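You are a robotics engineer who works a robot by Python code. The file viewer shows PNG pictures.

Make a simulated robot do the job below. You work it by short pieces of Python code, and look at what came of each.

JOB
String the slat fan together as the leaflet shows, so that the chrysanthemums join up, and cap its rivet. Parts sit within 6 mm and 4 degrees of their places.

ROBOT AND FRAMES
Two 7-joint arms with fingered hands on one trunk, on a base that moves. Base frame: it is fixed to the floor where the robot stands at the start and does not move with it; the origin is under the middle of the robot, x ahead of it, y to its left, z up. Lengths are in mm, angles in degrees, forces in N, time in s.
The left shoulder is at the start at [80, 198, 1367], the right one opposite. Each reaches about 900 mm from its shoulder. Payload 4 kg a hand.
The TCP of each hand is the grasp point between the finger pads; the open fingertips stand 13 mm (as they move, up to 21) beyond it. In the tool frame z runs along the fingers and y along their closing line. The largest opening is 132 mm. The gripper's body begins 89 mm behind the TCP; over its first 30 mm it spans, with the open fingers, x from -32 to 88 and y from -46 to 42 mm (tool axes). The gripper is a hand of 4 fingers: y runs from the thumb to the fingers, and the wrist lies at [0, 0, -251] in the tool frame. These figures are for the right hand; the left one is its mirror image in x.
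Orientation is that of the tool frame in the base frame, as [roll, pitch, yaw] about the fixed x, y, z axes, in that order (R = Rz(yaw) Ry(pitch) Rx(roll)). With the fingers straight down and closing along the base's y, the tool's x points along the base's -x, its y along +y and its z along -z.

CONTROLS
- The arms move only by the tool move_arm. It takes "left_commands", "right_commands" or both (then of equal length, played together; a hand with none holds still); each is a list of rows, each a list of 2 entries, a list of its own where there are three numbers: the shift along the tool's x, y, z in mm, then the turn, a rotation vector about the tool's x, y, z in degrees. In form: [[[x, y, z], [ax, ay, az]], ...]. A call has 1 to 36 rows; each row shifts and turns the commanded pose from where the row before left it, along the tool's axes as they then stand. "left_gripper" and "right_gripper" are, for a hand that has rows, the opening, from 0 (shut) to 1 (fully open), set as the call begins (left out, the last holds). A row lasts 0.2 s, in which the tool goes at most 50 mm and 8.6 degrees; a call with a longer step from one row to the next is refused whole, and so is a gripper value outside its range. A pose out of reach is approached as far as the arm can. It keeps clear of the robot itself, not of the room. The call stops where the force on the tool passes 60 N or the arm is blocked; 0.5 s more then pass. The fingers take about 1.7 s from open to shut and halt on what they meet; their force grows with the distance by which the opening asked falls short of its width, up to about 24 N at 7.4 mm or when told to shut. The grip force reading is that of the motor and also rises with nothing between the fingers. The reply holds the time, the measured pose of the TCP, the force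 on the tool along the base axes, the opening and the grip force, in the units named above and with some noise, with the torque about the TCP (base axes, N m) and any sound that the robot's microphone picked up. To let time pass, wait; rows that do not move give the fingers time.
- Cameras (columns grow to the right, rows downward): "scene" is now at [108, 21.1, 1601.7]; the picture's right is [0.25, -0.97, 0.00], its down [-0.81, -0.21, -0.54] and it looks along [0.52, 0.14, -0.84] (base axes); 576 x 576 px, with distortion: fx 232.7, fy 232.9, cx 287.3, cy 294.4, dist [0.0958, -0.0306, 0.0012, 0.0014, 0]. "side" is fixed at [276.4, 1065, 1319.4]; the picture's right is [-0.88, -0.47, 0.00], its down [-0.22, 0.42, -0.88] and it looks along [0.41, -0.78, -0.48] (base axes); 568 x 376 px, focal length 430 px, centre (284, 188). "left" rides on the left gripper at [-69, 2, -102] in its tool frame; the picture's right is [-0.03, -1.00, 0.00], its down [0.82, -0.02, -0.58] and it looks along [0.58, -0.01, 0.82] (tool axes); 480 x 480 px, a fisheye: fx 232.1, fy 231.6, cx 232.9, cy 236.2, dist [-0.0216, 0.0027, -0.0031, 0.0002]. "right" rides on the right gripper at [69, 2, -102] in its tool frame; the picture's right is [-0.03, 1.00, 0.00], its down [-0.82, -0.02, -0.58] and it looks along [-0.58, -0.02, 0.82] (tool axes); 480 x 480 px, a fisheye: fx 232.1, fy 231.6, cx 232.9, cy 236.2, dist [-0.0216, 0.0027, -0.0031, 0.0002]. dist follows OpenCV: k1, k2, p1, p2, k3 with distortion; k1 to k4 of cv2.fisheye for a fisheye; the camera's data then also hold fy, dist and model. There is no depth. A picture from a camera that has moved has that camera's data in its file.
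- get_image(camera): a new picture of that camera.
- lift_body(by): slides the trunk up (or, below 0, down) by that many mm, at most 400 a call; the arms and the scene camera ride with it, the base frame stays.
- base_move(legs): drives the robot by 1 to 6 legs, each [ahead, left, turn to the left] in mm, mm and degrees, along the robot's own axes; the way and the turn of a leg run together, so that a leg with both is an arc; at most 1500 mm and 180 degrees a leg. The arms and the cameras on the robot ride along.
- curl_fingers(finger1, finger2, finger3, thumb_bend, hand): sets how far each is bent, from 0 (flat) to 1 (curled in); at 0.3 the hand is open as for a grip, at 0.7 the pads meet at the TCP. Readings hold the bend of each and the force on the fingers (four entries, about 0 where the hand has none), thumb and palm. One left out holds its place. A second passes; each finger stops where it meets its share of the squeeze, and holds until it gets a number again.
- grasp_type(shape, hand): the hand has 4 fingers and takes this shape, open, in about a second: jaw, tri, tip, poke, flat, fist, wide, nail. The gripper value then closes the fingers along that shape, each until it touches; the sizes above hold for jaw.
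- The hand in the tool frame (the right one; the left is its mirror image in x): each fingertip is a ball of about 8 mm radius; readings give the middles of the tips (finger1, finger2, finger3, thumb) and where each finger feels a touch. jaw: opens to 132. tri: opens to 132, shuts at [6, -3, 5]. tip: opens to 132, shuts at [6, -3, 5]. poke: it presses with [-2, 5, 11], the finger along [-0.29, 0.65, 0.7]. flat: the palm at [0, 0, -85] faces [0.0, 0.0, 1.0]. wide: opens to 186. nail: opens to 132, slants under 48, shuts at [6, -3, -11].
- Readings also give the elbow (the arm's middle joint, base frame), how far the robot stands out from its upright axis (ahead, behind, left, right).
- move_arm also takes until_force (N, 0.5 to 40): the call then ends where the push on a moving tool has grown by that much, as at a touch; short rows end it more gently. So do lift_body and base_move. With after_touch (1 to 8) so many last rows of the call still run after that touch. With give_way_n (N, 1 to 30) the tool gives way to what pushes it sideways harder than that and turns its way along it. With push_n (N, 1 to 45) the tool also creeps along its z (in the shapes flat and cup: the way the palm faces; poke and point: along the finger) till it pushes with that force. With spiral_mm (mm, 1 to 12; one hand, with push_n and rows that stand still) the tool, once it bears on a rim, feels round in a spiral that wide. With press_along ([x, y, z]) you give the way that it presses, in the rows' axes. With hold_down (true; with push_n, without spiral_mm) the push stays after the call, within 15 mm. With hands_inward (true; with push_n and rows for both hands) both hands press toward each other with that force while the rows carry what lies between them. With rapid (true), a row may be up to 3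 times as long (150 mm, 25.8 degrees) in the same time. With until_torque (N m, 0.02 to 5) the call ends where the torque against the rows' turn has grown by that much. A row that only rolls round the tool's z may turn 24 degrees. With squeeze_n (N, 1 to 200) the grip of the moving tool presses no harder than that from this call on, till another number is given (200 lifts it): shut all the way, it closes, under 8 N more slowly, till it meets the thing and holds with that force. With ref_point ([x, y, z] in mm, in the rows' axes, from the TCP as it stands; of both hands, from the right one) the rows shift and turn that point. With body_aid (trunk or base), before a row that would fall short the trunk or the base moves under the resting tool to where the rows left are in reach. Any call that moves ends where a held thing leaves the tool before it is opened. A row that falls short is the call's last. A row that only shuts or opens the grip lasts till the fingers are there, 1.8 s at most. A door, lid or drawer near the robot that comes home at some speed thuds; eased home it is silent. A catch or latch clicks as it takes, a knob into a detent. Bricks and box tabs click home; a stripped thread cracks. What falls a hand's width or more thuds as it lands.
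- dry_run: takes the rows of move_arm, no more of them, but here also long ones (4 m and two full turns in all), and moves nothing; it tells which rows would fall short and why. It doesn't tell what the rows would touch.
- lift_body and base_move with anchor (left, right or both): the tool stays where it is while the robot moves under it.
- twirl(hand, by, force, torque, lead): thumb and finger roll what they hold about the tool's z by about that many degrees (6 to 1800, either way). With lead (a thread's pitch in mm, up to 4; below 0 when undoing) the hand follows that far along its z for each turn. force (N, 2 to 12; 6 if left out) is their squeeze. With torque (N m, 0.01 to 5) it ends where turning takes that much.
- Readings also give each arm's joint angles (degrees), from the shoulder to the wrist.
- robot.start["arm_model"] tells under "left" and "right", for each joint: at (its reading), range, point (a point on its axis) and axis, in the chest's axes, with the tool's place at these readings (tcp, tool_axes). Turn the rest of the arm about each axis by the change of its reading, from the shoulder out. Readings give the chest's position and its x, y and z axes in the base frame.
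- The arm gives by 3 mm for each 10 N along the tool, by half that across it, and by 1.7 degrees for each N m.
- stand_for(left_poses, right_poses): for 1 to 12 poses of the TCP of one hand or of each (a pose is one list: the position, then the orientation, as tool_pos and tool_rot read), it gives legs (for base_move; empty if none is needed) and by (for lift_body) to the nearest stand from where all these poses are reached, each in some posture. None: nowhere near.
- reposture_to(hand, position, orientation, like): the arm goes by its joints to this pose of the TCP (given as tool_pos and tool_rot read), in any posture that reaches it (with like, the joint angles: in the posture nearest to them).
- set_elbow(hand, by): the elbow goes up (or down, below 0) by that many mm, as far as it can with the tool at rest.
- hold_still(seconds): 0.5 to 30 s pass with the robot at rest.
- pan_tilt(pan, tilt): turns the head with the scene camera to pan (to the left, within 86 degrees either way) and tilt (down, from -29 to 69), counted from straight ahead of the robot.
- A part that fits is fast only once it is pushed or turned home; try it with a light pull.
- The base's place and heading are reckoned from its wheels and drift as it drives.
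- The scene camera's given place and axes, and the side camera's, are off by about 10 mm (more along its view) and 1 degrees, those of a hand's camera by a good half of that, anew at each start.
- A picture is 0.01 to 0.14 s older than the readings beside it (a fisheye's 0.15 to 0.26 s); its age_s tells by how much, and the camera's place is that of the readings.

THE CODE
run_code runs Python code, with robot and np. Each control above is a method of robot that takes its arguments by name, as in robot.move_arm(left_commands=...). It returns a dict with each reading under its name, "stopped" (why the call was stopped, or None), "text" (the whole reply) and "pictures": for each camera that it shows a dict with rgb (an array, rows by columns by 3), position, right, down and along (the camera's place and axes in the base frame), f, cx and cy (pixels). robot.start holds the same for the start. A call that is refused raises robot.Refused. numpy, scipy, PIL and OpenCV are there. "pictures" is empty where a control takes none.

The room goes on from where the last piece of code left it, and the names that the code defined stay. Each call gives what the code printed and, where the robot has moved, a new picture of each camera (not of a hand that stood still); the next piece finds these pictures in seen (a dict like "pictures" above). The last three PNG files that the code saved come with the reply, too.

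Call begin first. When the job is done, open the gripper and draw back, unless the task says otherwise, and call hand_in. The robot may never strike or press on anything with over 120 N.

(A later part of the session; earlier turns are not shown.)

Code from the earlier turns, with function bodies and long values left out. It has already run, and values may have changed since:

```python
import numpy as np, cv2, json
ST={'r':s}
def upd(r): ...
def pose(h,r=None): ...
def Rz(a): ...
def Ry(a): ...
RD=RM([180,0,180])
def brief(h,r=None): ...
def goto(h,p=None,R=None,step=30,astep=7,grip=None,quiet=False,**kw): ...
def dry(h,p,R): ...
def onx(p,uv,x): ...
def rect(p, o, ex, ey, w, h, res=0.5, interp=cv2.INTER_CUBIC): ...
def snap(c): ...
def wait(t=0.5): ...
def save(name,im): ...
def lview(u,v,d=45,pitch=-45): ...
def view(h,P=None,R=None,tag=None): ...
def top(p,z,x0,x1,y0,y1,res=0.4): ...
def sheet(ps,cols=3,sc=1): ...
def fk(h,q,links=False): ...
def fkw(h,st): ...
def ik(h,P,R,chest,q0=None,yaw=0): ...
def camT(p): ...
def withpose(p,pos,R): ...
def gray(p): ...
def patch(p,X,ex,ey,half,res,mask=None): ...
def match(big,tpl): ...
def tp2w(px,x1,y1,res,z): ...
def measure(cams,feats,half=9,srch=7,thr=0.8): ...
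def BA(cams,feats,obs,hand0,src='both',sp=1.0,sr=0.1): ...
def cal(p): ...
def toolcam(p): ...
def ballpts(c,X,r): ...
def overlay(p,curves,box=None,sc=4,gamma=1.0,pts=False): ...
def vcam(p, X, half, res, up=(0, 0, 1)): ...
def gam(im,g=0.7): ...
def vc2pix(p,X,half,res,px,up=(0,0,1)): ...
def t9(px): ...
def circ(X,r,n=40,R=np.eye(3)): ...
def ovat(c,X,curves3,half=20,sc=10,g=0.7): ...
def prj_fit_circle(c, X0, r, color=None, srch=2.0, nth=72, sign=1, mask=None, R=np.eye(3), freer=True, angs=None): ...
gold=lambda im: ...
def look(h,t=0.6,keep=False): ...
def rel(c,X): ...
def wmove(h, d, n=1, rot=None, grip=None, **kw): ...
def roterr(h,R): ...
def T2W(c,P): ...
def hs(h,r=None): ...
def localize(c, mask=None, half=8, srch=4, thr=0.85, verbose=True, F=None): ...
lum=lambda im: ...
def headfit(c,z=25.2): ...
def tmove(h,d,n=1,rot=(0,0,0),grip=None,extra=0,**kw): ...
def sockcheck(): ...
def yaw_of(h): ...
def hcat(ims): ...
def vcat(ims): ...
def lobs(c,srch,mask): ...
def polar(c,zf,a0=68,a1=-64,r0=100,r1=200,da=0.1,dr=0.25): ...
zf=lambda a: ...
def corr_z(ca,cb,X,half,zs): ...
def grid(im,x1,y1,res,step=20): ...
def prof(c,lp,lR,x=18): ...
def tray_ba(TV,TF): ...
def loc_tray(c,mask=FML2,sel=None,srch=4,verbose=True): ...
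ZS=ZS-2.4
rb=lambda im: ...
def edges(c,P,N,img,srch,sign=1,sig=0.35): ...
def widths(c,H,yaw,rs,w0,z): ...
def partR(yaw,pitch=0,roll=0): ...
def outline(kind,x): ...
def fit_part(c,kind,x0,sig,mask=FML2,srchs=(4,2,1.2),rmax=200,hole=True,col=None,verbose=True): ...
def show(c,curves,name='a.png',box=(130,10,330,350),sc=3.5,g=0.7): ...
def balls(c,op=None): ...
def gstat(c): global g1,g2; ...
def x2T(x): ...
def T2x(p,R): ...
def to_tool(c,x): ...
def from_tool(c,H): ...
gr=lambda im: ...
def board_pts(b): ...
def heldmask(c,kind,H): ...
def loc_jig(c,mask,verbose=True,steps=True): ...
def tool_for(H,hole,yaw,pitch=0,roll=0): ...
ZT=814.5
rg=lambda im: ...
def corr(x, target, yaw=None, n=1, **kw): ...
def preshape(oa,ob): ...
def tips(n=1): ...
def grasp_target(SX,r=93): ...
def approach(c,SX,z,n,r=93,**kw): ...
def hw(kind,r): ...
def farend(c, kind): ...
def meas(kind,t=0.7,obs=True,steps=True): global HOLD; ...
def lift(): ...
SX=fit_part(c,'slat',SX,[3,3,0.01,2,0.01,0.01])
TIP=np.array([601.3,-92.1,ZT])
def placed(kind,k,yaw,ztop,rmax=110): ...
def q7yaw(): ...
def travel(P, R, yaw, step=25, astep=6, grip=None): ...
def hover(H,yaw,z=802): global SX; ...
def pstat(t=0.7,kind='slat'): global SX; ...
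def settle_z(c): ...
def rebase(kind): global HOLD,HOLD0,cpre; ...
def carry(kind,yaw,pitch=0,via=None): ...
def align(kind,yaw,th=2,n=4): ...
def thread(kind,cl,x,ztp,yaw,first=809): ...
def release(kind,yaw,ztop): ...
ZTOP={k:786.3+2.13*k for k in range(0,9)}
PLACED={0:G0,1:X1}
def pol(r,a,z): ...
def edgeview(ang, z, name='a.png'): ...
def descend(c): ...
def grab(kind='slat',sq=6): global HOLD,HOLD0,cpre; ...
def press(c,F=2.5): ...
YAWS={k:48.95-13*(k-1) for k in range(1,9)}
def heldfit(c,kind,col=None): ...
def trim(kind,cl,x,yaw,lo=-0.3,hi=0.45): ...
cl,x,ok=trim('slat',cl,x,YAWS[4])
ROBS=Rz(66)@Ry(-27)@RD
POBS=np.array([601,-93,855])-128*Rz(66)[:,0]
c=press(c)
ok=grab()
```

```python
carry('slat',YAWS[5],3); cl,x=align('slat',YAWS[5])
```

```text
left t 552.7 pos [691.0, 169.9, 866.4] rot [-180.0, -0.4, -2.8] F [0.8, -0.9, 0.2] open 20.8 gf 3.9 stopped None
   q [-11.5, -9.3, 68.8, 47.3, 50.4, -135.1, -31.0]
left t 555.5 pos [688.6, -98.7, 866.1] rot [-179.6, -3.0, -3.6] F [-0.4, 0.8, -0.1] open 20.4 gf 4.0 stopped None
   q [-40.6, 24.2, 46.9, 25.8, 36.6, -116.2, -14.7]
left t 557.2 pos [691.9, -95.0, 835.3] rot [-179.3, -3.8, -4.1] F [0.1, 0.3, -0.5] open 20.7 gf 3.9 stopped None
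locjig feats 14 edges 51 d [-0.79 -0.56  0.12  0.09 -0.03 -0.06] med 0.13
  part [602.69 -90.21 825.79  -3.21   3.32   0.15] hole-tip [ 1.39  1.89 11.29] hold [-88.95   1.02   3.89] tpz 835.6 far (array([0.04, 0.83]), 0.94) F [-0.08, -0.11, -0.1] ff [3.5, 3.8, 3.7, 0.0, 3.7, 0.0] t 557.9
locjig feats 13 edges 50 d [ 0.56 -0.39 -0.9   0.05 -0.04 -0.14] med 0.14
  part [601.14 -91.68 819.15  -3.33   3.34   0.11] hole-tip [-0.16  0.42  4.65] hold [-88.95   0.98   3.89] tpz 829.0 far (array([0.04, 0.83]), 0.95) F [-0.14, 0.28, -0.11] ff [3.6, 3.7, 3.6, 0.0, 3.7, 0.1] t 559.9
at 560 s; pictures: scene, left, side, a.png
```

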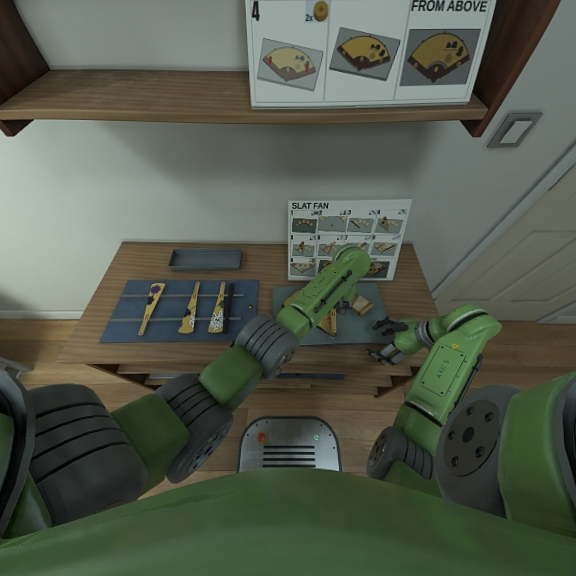

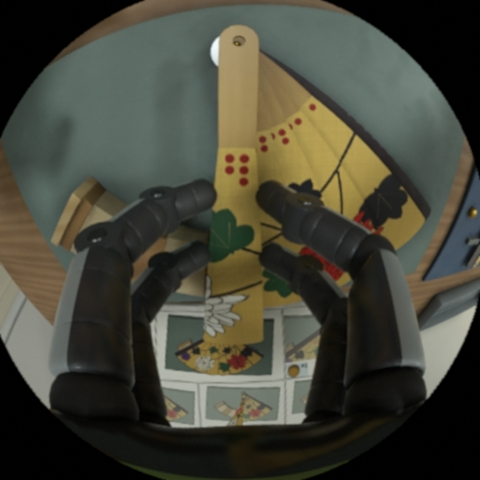

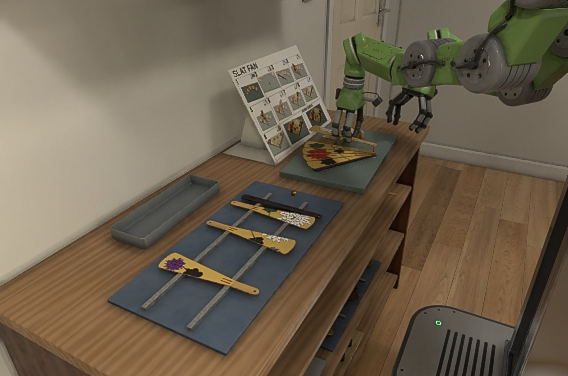

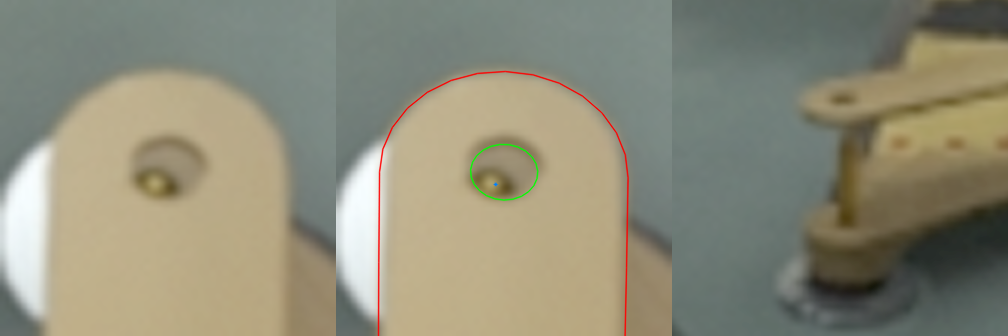

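```python
def thread(kind,cl,x,ztp,yaw,first=809):
    ims=[]; e=(TIP-x[:3])[:2]
    corr(x,[*(x[:2]+0.75*e),max(first,x[2]+ztp-cl['tp'][2])],None,6,until_force=2.5); cl,x,im=meas(kind,steps=False); ims.append(im)
    for i in range(3):
        e=(TIP-x[:3])[:2]; dz=ztp-cl['tp'][2]
        if np.linalg.norm(e)>2.0 or abs(cl['st']['left_mean force'][2])>1.0: print('CHECK'); break
        if abs(dz)<0.9: break
        corr(x,[*(x[:2]+0.75*e),x[2]+dz],None,max(1,int(abs(dz)/2)),until_force=2.5); cl,x,im=meas(kind,steps=False); ims.append(im)
    save('c.png',vcat([ims[0],ims[-1]])); return cl,x
cl,x=thread('slat',cl,x,ZTOP[4]+17.9,YAWS[5])
cl,x,ok=trim('slat',cl,x,YAWS[5]); print(ok)
if ok and x[2]<807: PLACED[5]=release('slat',YAWS[5],ZTOP[5])
```

```text
locjig feats 12 edges 36 d [-0.5  -0.33 -0.26  0.08 -0.07 -0.14] med 0.21
  part [600.98 -93.33 808.44  -2.96   3.37   0.14] hole-tip [-0.32 -1.23 -6.06] hold [-88.98   2.09   3.88] tpz 818.3 far (array([0.95, 0.18]), 0.94) F [-0.19, 0.12, -0.21] ff [3.4, 3.6, 3.2, 0.1, 3.8, 0.0] t 562.1
locjig feats 12 edges 28 d [ 0.45 -0.42 -0.44  0.14 -0.02 -0.03] med 0.19
  part [603.06 -93.58 803.35  -2.87   3.31   0.2 ] hole-tip [  1.76  -1.48 -11.15] hold [-88.72   2.08   3.89] tpz 813.2 far (array([0.96, 0.16]), 0.95) F [-0.24, -0.13, -0.07] ff [3.4, 3.6, 3.1, 0.0, 3.9, 0.0] t 563.6
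CHECK
locjig feats 12 edges 30 d [-0.91  0.57 -0.29  0.1  -0.02  0.  ] med 0.2
  part [599.59 -92.55 802.9   -2.82   3.32   0.16] hole-tip [ -1.71  -0.45 -11.6 ] hold [-88.94   2.1    3.88] tpz 812.7 far (array([1.02, 0.16]), 0.95) F [-0.08, 0.03, 0.12] ff [3.4, 3.5, 3.2, 0.0, 3.8, 0.1] t 565.3
locjig feats 12 edges 27 d [ 0.67 -0.72 -1.19  0.16  0.   -0.03] med 0.19
  part [603.21 -92.27 802.94  -2.93   3.29   0.22] hole-tip [  1.91  -0.17 -11.56] hold [-88.7    2.08   3.9 ] tpz 812.7 far (array([1.  , 0.14]), 0.95) F [-0.26, -0.01, -0.11] ff [3.4, 3.4, 3.2, 0.1, 3.8, 0.1] t 566.8
locjig feats 12 edges 28 d [-1.26 -0.33 -0.19  0.12 -0.07 -0.04] med 0.18
  part [600.54 -91.98 803.12  -3.05   3.37   0.19] hole-tip [ -0.76   0.12 -11.38] hold [-88.86   2.     3.89] tpz 813.0 far (array([1.  , 0.19]), 0.94) F [-0.29, -0.16, -0.21] ff [3.4, 3.5, 3.1, 0.1, 3.8, 0.0] t 568.4
True
left pos [690.1, -96.1, 813.2] rot [-179.4, -3.8, -4.1] F [0.08, 0.07, 0.08] open 32.2 ff [0.1, 0.0, 0.1, 0.0, 0.0, 0.0] stop None
locjig feats 22 edges 64 d [-0.66 -0.51  0.58 -0.02 -0.07 -0.11] med 0.15
fit slat [601.33 -92.65 796.95  -2.36   0.    -0.  ] n 31 med 0.07
at 573 s; pictures: scene, left, side, c.png, a.png, b.png
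```

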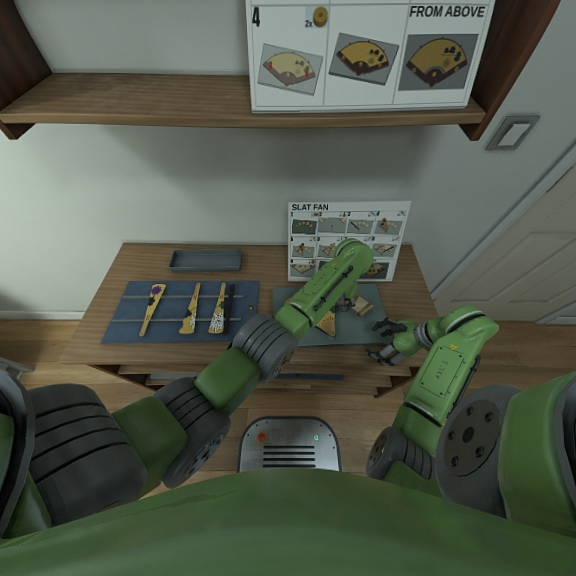

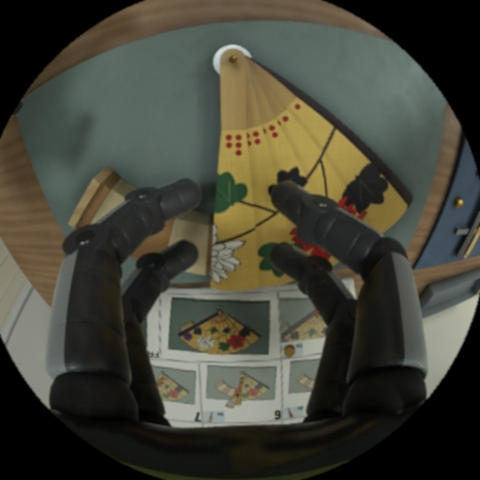

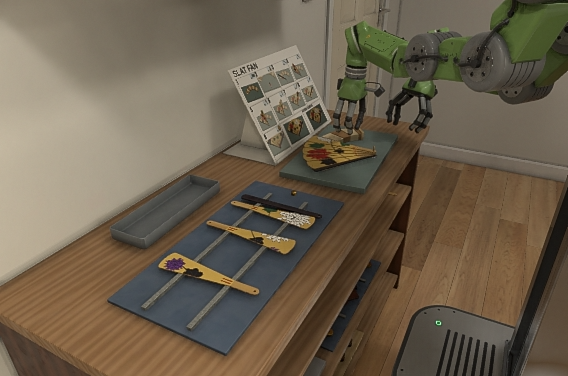

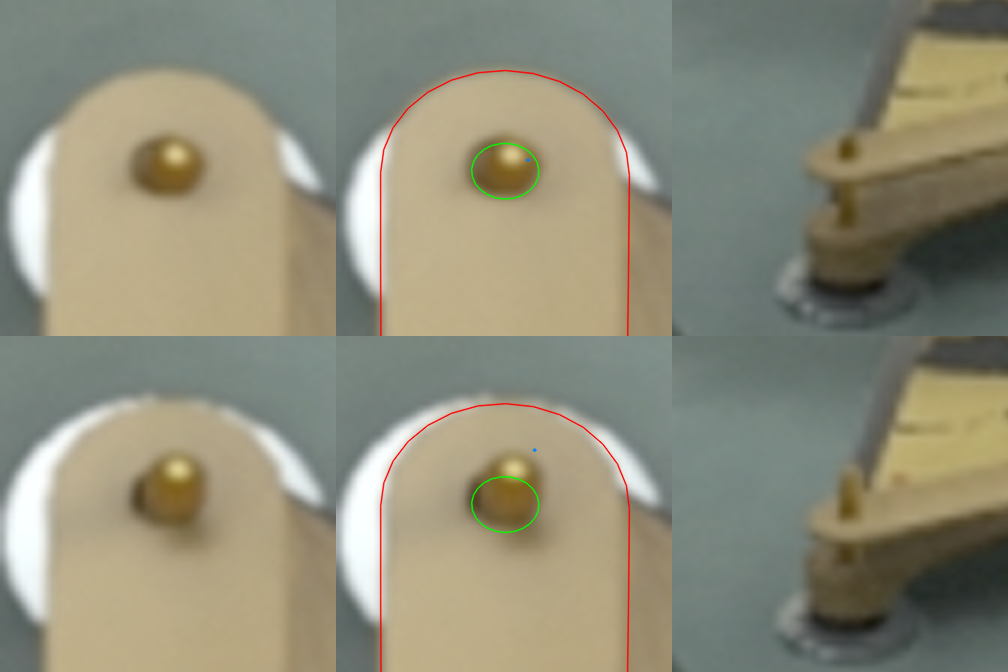

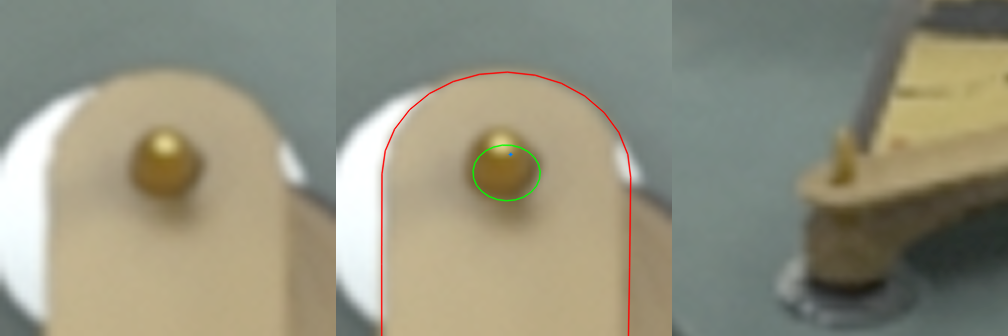

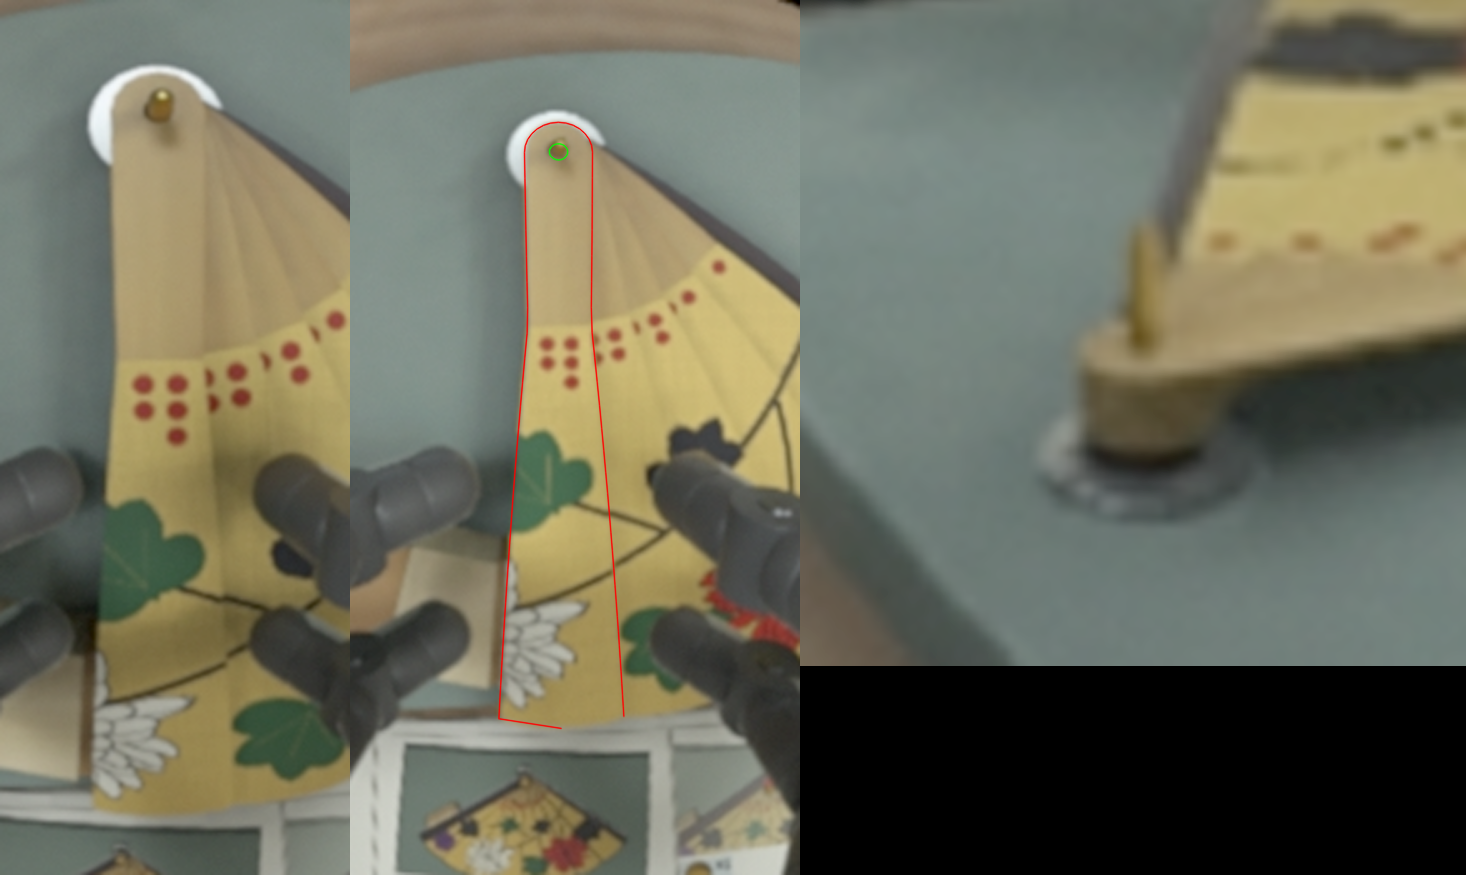

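```python
c=hover([820.4,320.5],180,z=803)
g2=fit_part(c,'guard',[612,283,ZS+1,0.4,0,0],[5,5,0.01,3,0.01,0.01])
show(c,outline('slat',SX)+outline('guard',g2)+balls(c,(25,33)),box=(110,10,370,350),sc=3)
```

```text
left t 579.7 pos [727.8, 319.9, 862.0] rot [179.9, 0.1, -179.9] F [-0.3, 1.3, -0.1] open 33.5 gf 0.1 stopped None
   q [7.6, -2.4, 81.5, 14.5, 37.8, -114.4, 120.2]
left t 581.6 pos [726.8, 321.5, 803.9] rot [-180.0, -0.2, -179.9] F [-0.1, -1.3, -1.3] open 33.5 gf 0.0 stopped None
fit slat [820.48 319.78 778.42 180.86   0.    -0.  ] n 54 med 0.09
[726.5 321.3 804. ] [-180.    -0.1 -179.9]
fit guard [610.84 281.38 779.42   0.61   0.    -0.  ] n 44 med 0.27
at 583 s; pictures: scene, left, side, a.png
```

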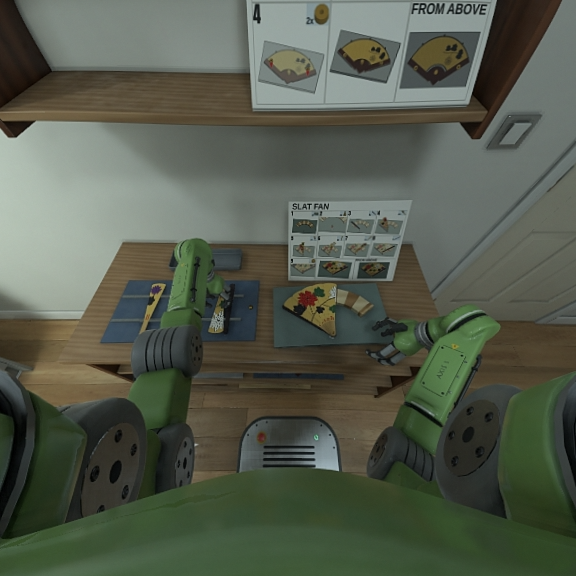

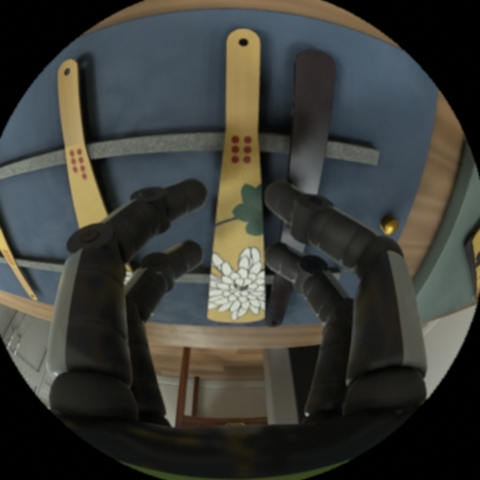

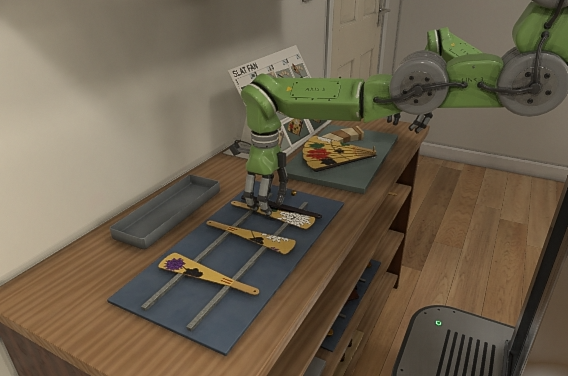

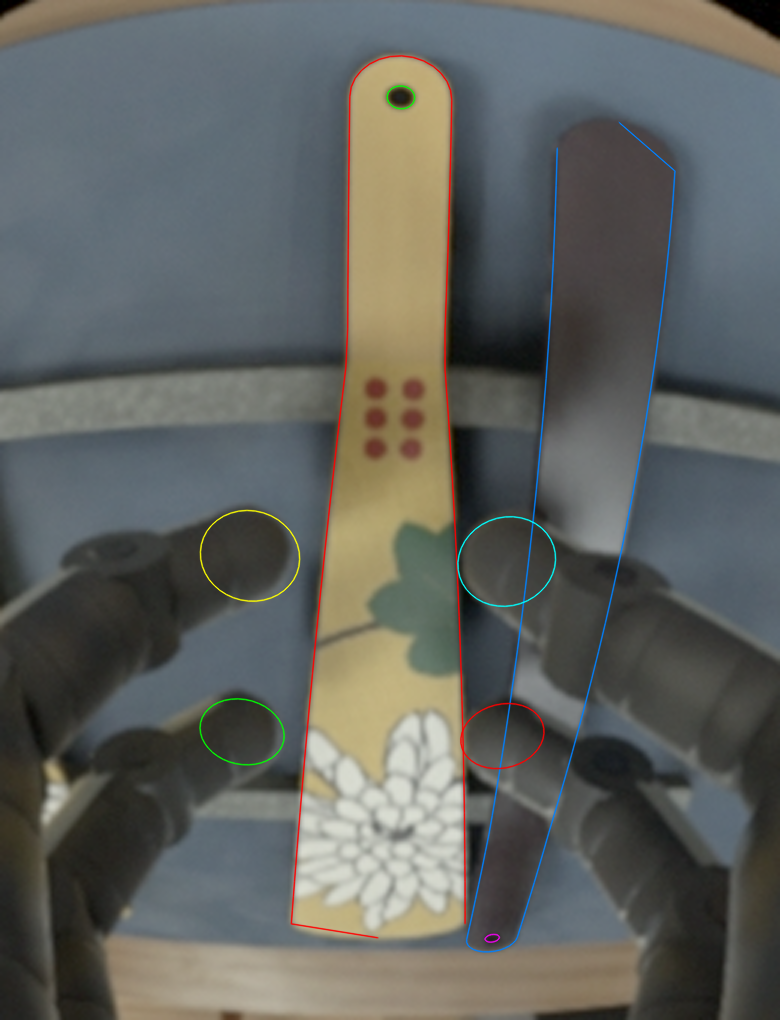

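```python
upd(robot.curl_fingers(finger1=0.7-60/330,finger2=0.7-66/330,hand='left'))
wmove('left',[0,320.6-c['tp'][1],796-c['tp'][2]],2); c=pstat()
wmove('left',[0,(SX[1]-1.7+2.4)-c['tp'][1],-(c['zrel']-12.3)],5,until_force=2.5); c=pstat()
wmove('left',[0,-12,0],8,until_force=4); c=pstat()
g2=fit_part(c,'guard',g2-[0,11,0,0,0,0],[5,5,0.01,3,0.01,0.01],srchs=(8,4,2,1.2))
show(c,outline('slat',SX)+outline('guard',g2),box=(110,10,370,350),sc=3)
```

```text
left pos [725.8, 321.9, 793.6] rot [-180.0, -0.1, -179.9] F [0.01, -0.28, 0.0] open 45.1 ff [0.0, 0.1, 0.1, 0.1, 0.0, 0.0] stop None
   fit [818.34 320.54 778.42 180.84  -0.    -0.  ] rel [-92.56  -1.53  15.02] free z 15.93 lat err -2.33
left pos [725.5, 321.8, 791.6] rot [-180.0, -0.1, -179.9] F [0.06, 0.16, -0.06] open 45.2 ff [0.1, 0.0, 0.0, 0.1, 0.1, 0.1] stop None
   fit [818.96 320.69 778.42 180.83  -0.    -0.  ] rel [-93.48  -1.28  13.02] free z 12.5 lat err -2.07
left pos [727.0, 308.6, 792.2] rot [-180.0, -0.1, -179.9] F [0.17, 0.46, 1.47] open 45.0 ff [0.0, 0.0, 1.5, 0.0, 0.0, 0.1] stop None
    left_touch: [-, -, [18.0, -28.4, 12.6], -]
   fit [820.31 320.42 778.42 180.82   0.    -0.  ] rel [-93.36  11.66  13.62] free z 12.66 lat err 10.88
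fit guard [589.7  271.73 779.42   0.1    0.    -0.  ] n 37 med 0.13
at 591 s; pictures: scene, left, side, a.png
```

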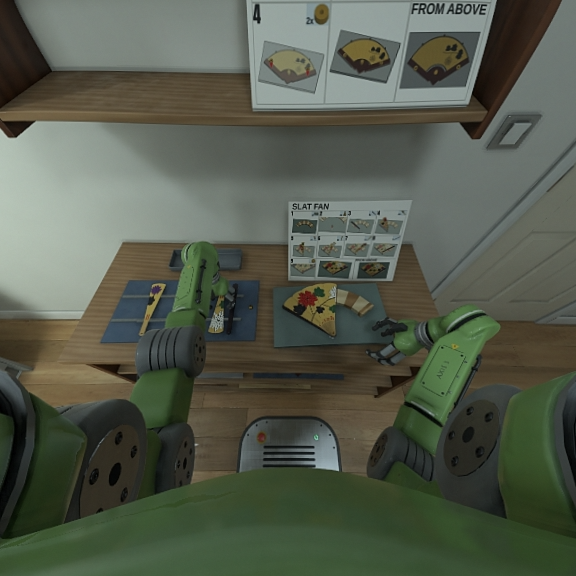

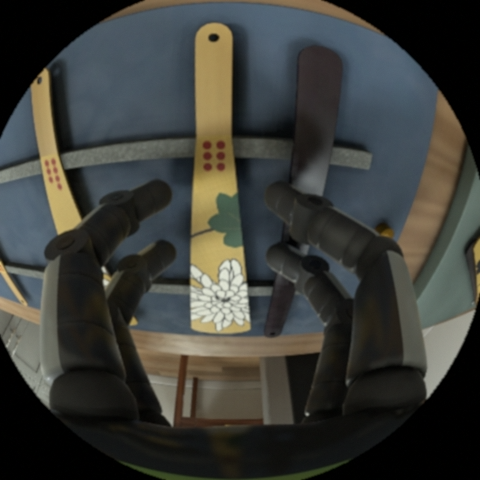

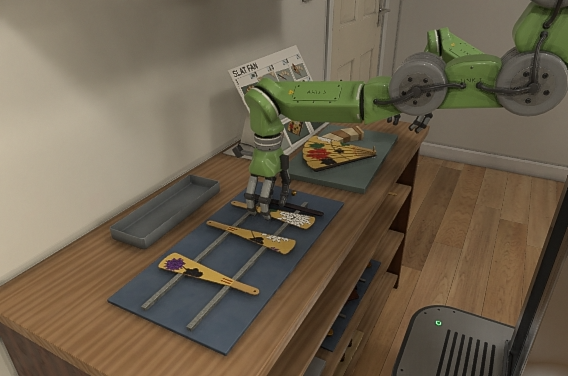

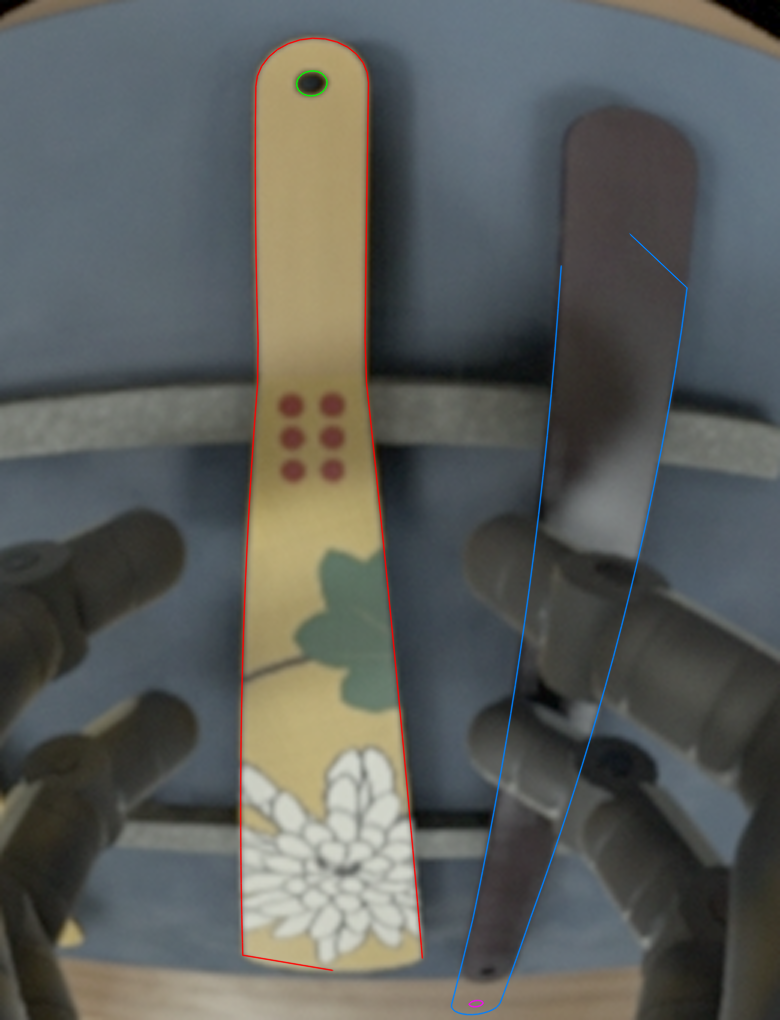

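```python
wmove('left',[0,3,0],1); wmove('left',[0,6,7],2); preshape(25,33); c=pstat()
c=descend(c); c=press(c); ok=grab(); print(ok)
```

```text
left pos [728.8, 318.5, 799.3] rot [-180.0, -0.1, -179.9] F [-0.23, -0.02, 0.02] open 30.1 ff [0.0, 0.0, 0.1, 0.0, 0.1, 0.0] stop None
   fit [822.   321.65 778.42 180.83   0.    -0.  ] rel [-93.24   2.99  20.72] free z 19.77 lat err 2.21
left pos [727.4, 320.1, 793.8] rot [180.0, -0.2, -179.4] F [0.36, 0.13, -0.36] open 27.5 ff [0.0, 0.0, 0.0, 0.0, 0.1, 0.0] stop None
   fit [819.34 320.79 778.42 180.85  -0.    -0.  ] rel [-91.99  -0.27  15.06] free z 15.58 lat err -0.29
left pos [726.1, 320.6, 786.5] rot [180.0, -0.2, -179.4] F [0.09, 0.2, -0.11] open 27.5 ff [0.0, 0.0, 0.0, 0.0, 0.0, 0.0] stop None
   fit [819.28 321.38 778.42 180.82  -0.    -0.  ] rel [-93.21  -0.19   7.76] free z 8.51 lat err -0.14
left pos [724.0, 319.1, 782.8] rot [179.9, -0.1, -179.4] F [-0.38, 0.55, 1.38] open 27.1 ff [1.2, 0.1, 0.0, 0.1, 0.1, 0.1] stop None
    left_touch: [[-19.1, 20.6, 14.1], -, -, -]
   fit [818.99 319.76 778.42 180.85   0.    -0.  ] rel [-95.    -0.34   4.22] free z 3.75 lat err -0.34
left pos [726.0, 320.6, 782.1] rot [179.9, -0.2, -179.4] F [-0.64, 0.5, 3.75] open 26.6 ff [0.2, 3.8, 0.4, 0.0, 0.1, 0.0] stop None
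    left_touch: [-, [17.3, 23.4, 14.7], [14.5, -23.4, 15.5], -]
   fit [819.89 321.5  778.42 180.88  -0.    -0.  ] rel [-93.91  -0.09   3.36] free z 3.59 lat err -0.15
left pos [726.3, 320.9, 781.7] rot [179.9, -0.2, -179.5] F [0.52, 1.48, 2.87] open 23.4 ff [5.9, 6.8, 7.0, 0.1, 4.7, 0.1] stop None
    left_touch: [[-17.8, 11.6, 5.4], [19.4, 16.0, 7.1], [18.4, -15.8, 5.6], [-18.4, -12.1, 5.1]]
   fit [819.18 319.   778.42 178.99   0.    -0.  ] rel [-92.87  -2.71   2.95] free z 3.11 lat err 0.14
HOLD [-92.91  -2.71   3.03]
left pos [725.8, 320.9, 789.5] rot [180.0, -0.2, -179.4] F [-0.22, 0.1, -0.4] open 23.4 ff [3.3, 3.8, 3.9, 0.1, 3.2, 0.1] stop None
    left_touch: [[-18.5, 10.9, 5.9], [18.8, 16.1, 4.9], [19.0, -15.1, 4.8], [-17.9, -11.6, 4.5]]
rebased [-93.05  -2.25   3.55] 0.3434776957917712
True
at 605 s; pictures: scene, left, side, b.png
```

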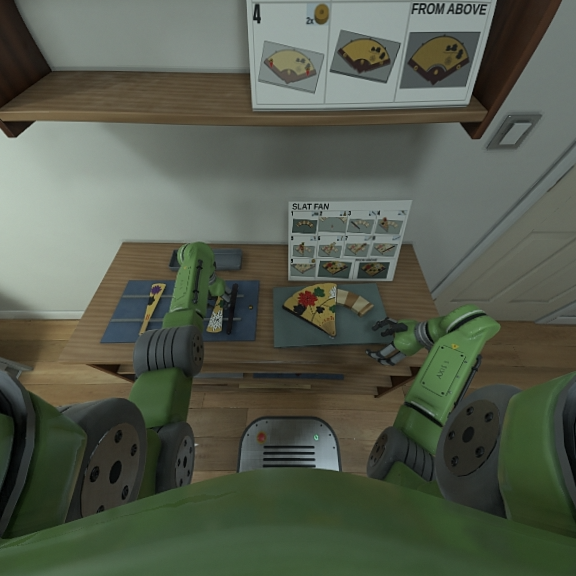

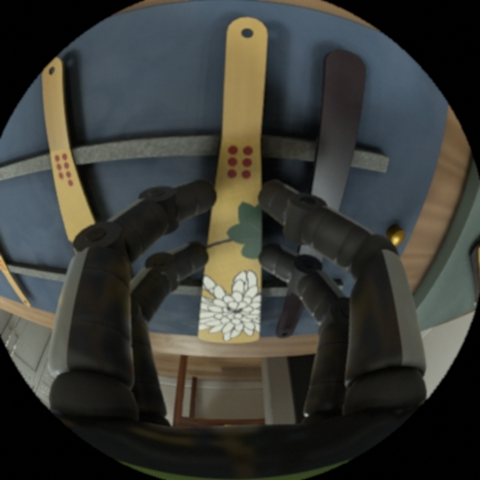

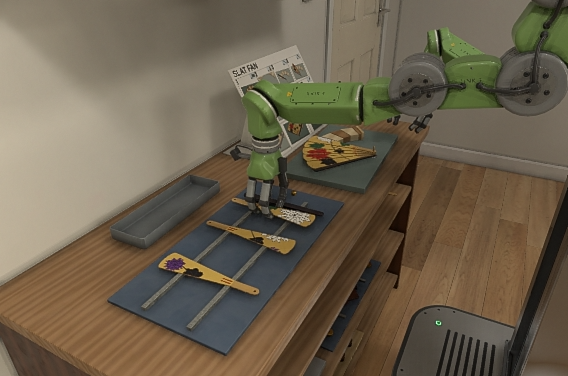

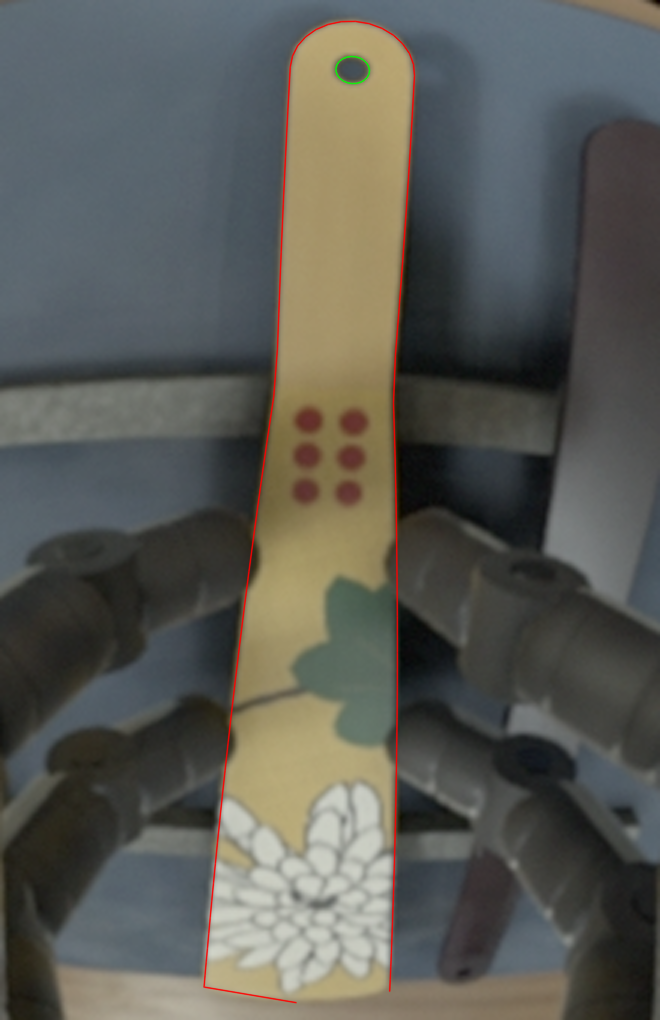

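```python
def align(kind,yaw,th=2,n=5):
    cl,x,im=meas(kind,steps=False); ims=[]
    for i in range(n):
        e=(TIP-x[:3])[:2]; g=1 if np.linalg.norm(e)>2.5 else 0.6
        corr(x,np.r_[x[:2]+g*e,TIP[2]+th+(3 if i==0 else 1.8)],yaw if abs(yaw-x[3])>0.3 else None,3 if i==0 else 1); cl,x,im=meas(kind,0.9,steps=False); ims.append(im)
        if np.linalg.norm((x[:3]-TIP)[:2])<0.7 and abs(x[3]-yaw)<0.35 and x[2]-TIP[2]<th+3: break
    save('a.png',vcat(ims[-2:])); return cl,x
YAWS={k:48.85-13*(k-1) for k in range(1,9)}
carry('slat',YAWS[6],3); cl,x=align('slat',YAWS[6])
```

```text
left t 611.3 pos [688.5, 168.9, 865.5] rot [179.9, 0.1, 49.6] F [-0.5, 0.2, 0.2] open 23.4 gf 4.5 stopped None
   q [-11.6, -12.6, 78.2, 34.9, 44.0, -125.0, 14.9]
left t 614.8 pos [691.6, -117.2, 860.5] rot [179.9, -2.9, -14.8] F [0.7, -0.1, 0.3] open 22.6 gf 3.5 stopped None
   q [-41.4, 28.7, 41.8, 22.4, 34.2, -109.6, -28.2]
left t 616.5 pos [689.7, -117.6, 836.3] rot [179.9, -2.9, -15.2] F [-1.3, 0.1, -0.4] open 22.6 gf 4.0 stopped None
locjig feats 10 edges 59 d [-0.66  0.56  0.99  0.04  0.03 -0.14] med 0.15
  part [600.12 -91.01 829.01 -16.29   3.     0.08] hole-tip [-1.18  1.09 14.51] hold [-92.88  -1.38   3.56] tpz 837.2 far (array([ 0.08, -0.36]), 0.84) F [0.21, 0.04, -0.03] ff [3.5, 3.5, 3.6, 0.1, 3.5, 0.1] t 617.2
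locjig feats 10 edges 51 d [-0.75 -0.5   0.09  0.05 -0.02 -0.13] med 0.17
  part [600.96 -92.39 819.53 -16.37   3.04   0.11] hole-tip [-0.34 -0.29  5.03] hold [-92.85  -1.39   3.56] tpz 827.8 far (array([ 0.08, -0.36]), 0.85) F [0.05, -0.1, -0.16] ff [3.5, 3.5, 3.6, 0.0, 3.5, 0.0] t 619.1
locjig feats 10 edges 52 d [-1.01 -0.51  0.07  0.07 -0.04 -0.11] med 0.12
  part [600.79 -92.42 819.49 -16.35   3.06   0.13] hole-tip [-0.51 -0.32  4.99] hold [-92.85  -1.39   3.56] tpz 827.8 far (array([ 0.08, -0.36]), 0.85) F [0.12, -0.26, -0.07] ff [3.5, 3.6, 3.6, 0.0, 3.5, 0.0] t 620.3
at 620 s; pictures: scene, left, side, a.png
```

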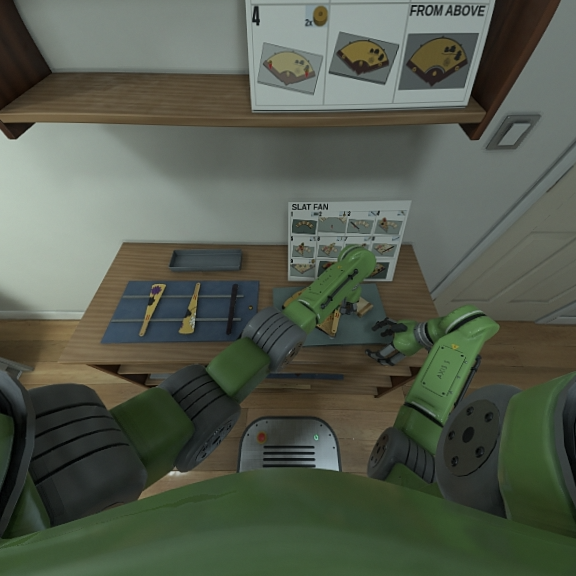

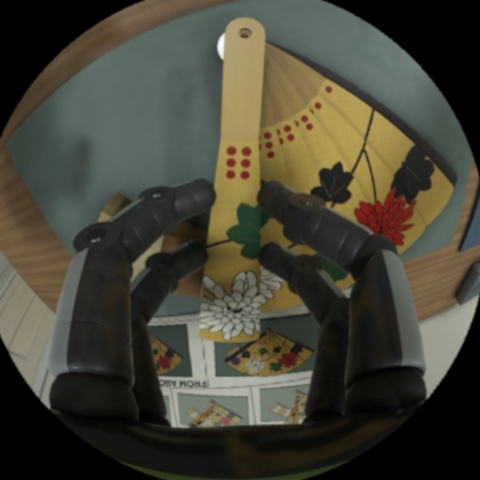

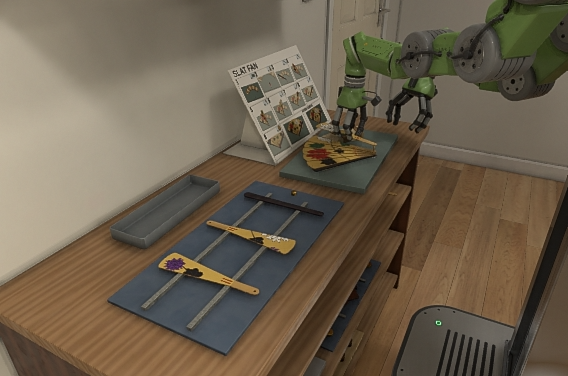

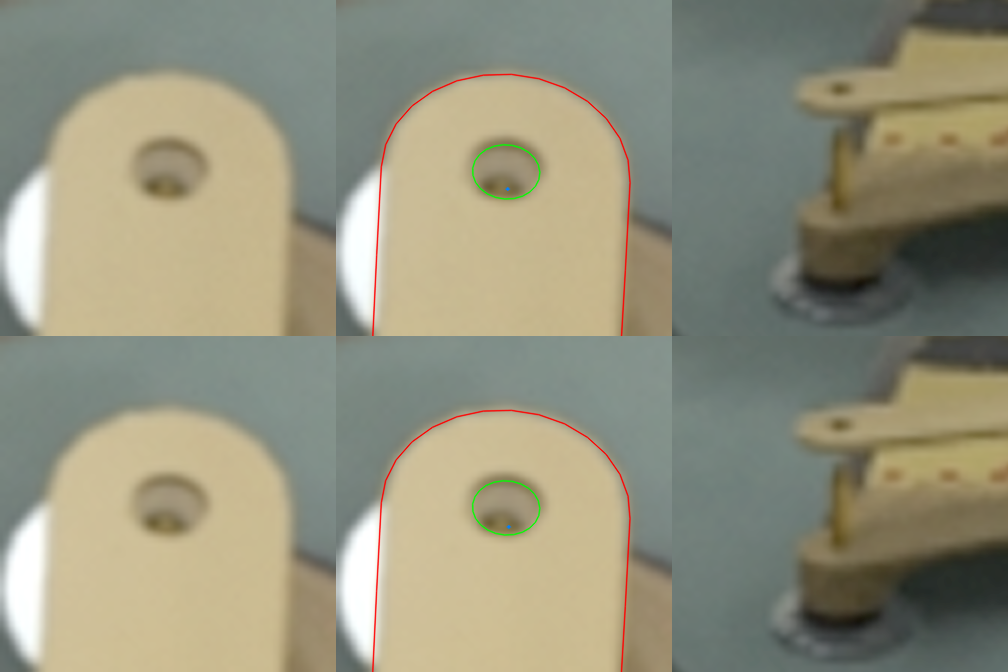

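```python
TIP=np.array([601.15,-92.5,ZT])
def trim(kind,cl,x,yaw,lo=-0.3,hi=0.4,tol=1.0):
    im=None
    for i in range(5):
        e=(TIP-x[:3])[:2]; dy=x[3]-yaw
        if np.linalg.norm(e)<tol and lo<dy<hi: break
        corr(x,np.r_[x[:2]+0.55*e,x[2]],None if lo<dy<hi else yaw,2); cl,x,im=meas(kind,0.9,steps=False)
    if im is not None: save('a.png',im)
    return cl,x,np.linalg.norm((TIP-x[:3])[:2])<tol+0.2 and lo<x[3]-yaw<hi+0.2
cl,x=thread('slat',cl,x,ZTOP[5]+17.7,YAWS[6],first=806)
cl,x,ok=trim('slat',cl,x,YAWS[6]); print(ok)
```

```text
locjig feats 8 edges 39 d [-0.21 -0.69 -1.12  0.09 -0.   -0.15] med 0.13
  part [600.73 -92.24 805.76 -16.44   3.02   0.14] hole-tip [-0.42  0.26 -8.74] hold [-92.83  -1.4    3.56] tpz 814.0 far (array([ 0.07, -0.36]), 0.84) F [0.01, -0.16, -0.16] ff [3.5, 3.5, 3.5, 0.0, 3.5, 0.0] t 622.5
True
at 623 s; pictures: scene, left, side, c.png
```

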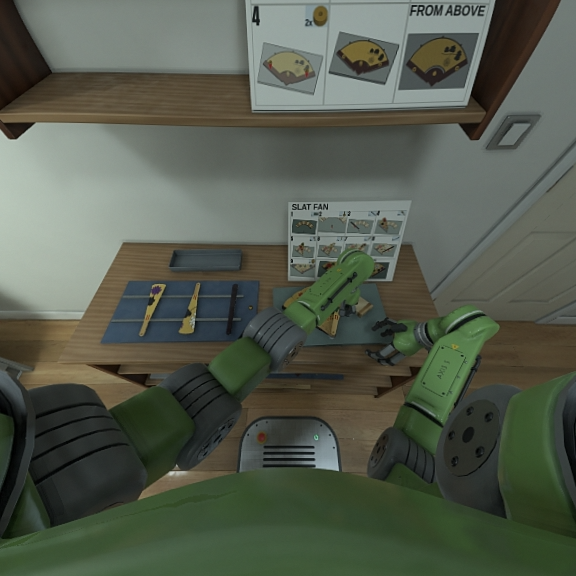

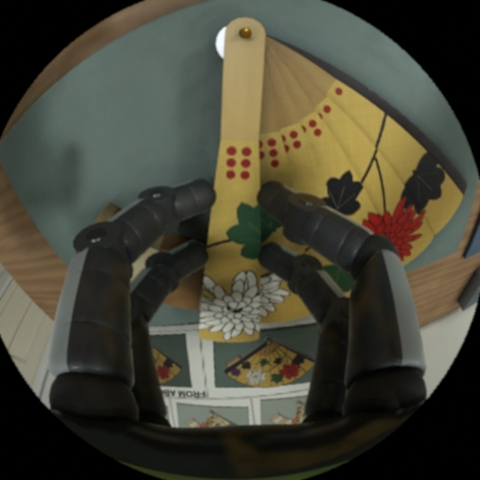

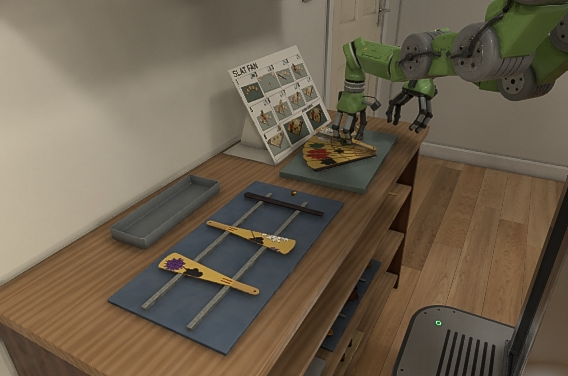

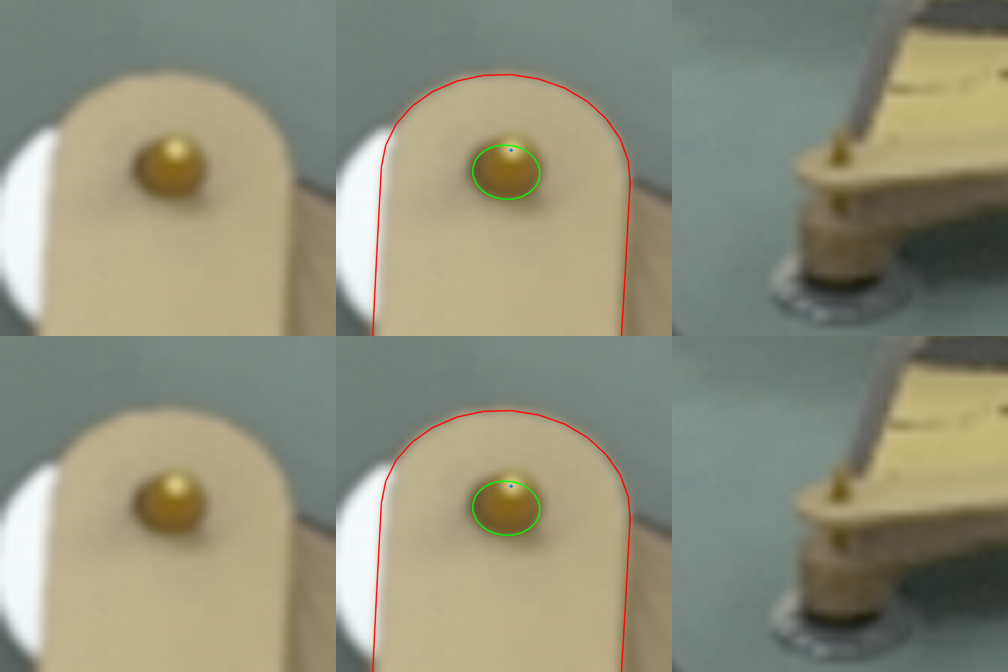

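```python
PLACED[6]=release('slat',YAWS[6],ZTOP[6])
```

```text
left pos [689.8, -117.4, 815.1] rot [179.9, -2.9, -15.2] F [0.01, 0.05, 0.29] open 32.3 ff [0.0, 0.1, 0.0, 0.0, 0.0, 0.0] stop None
locjig feats 16 edges 62 d [ 0.35  0.78  0.04  0.1  -0.09  0.04] med 0.2
fit slat [601.71 -91.98 799.08 -16.76  -0.    -0.  ] n 33 med 0.05
at 627 s; pictures: scene, left, side, b.png
```

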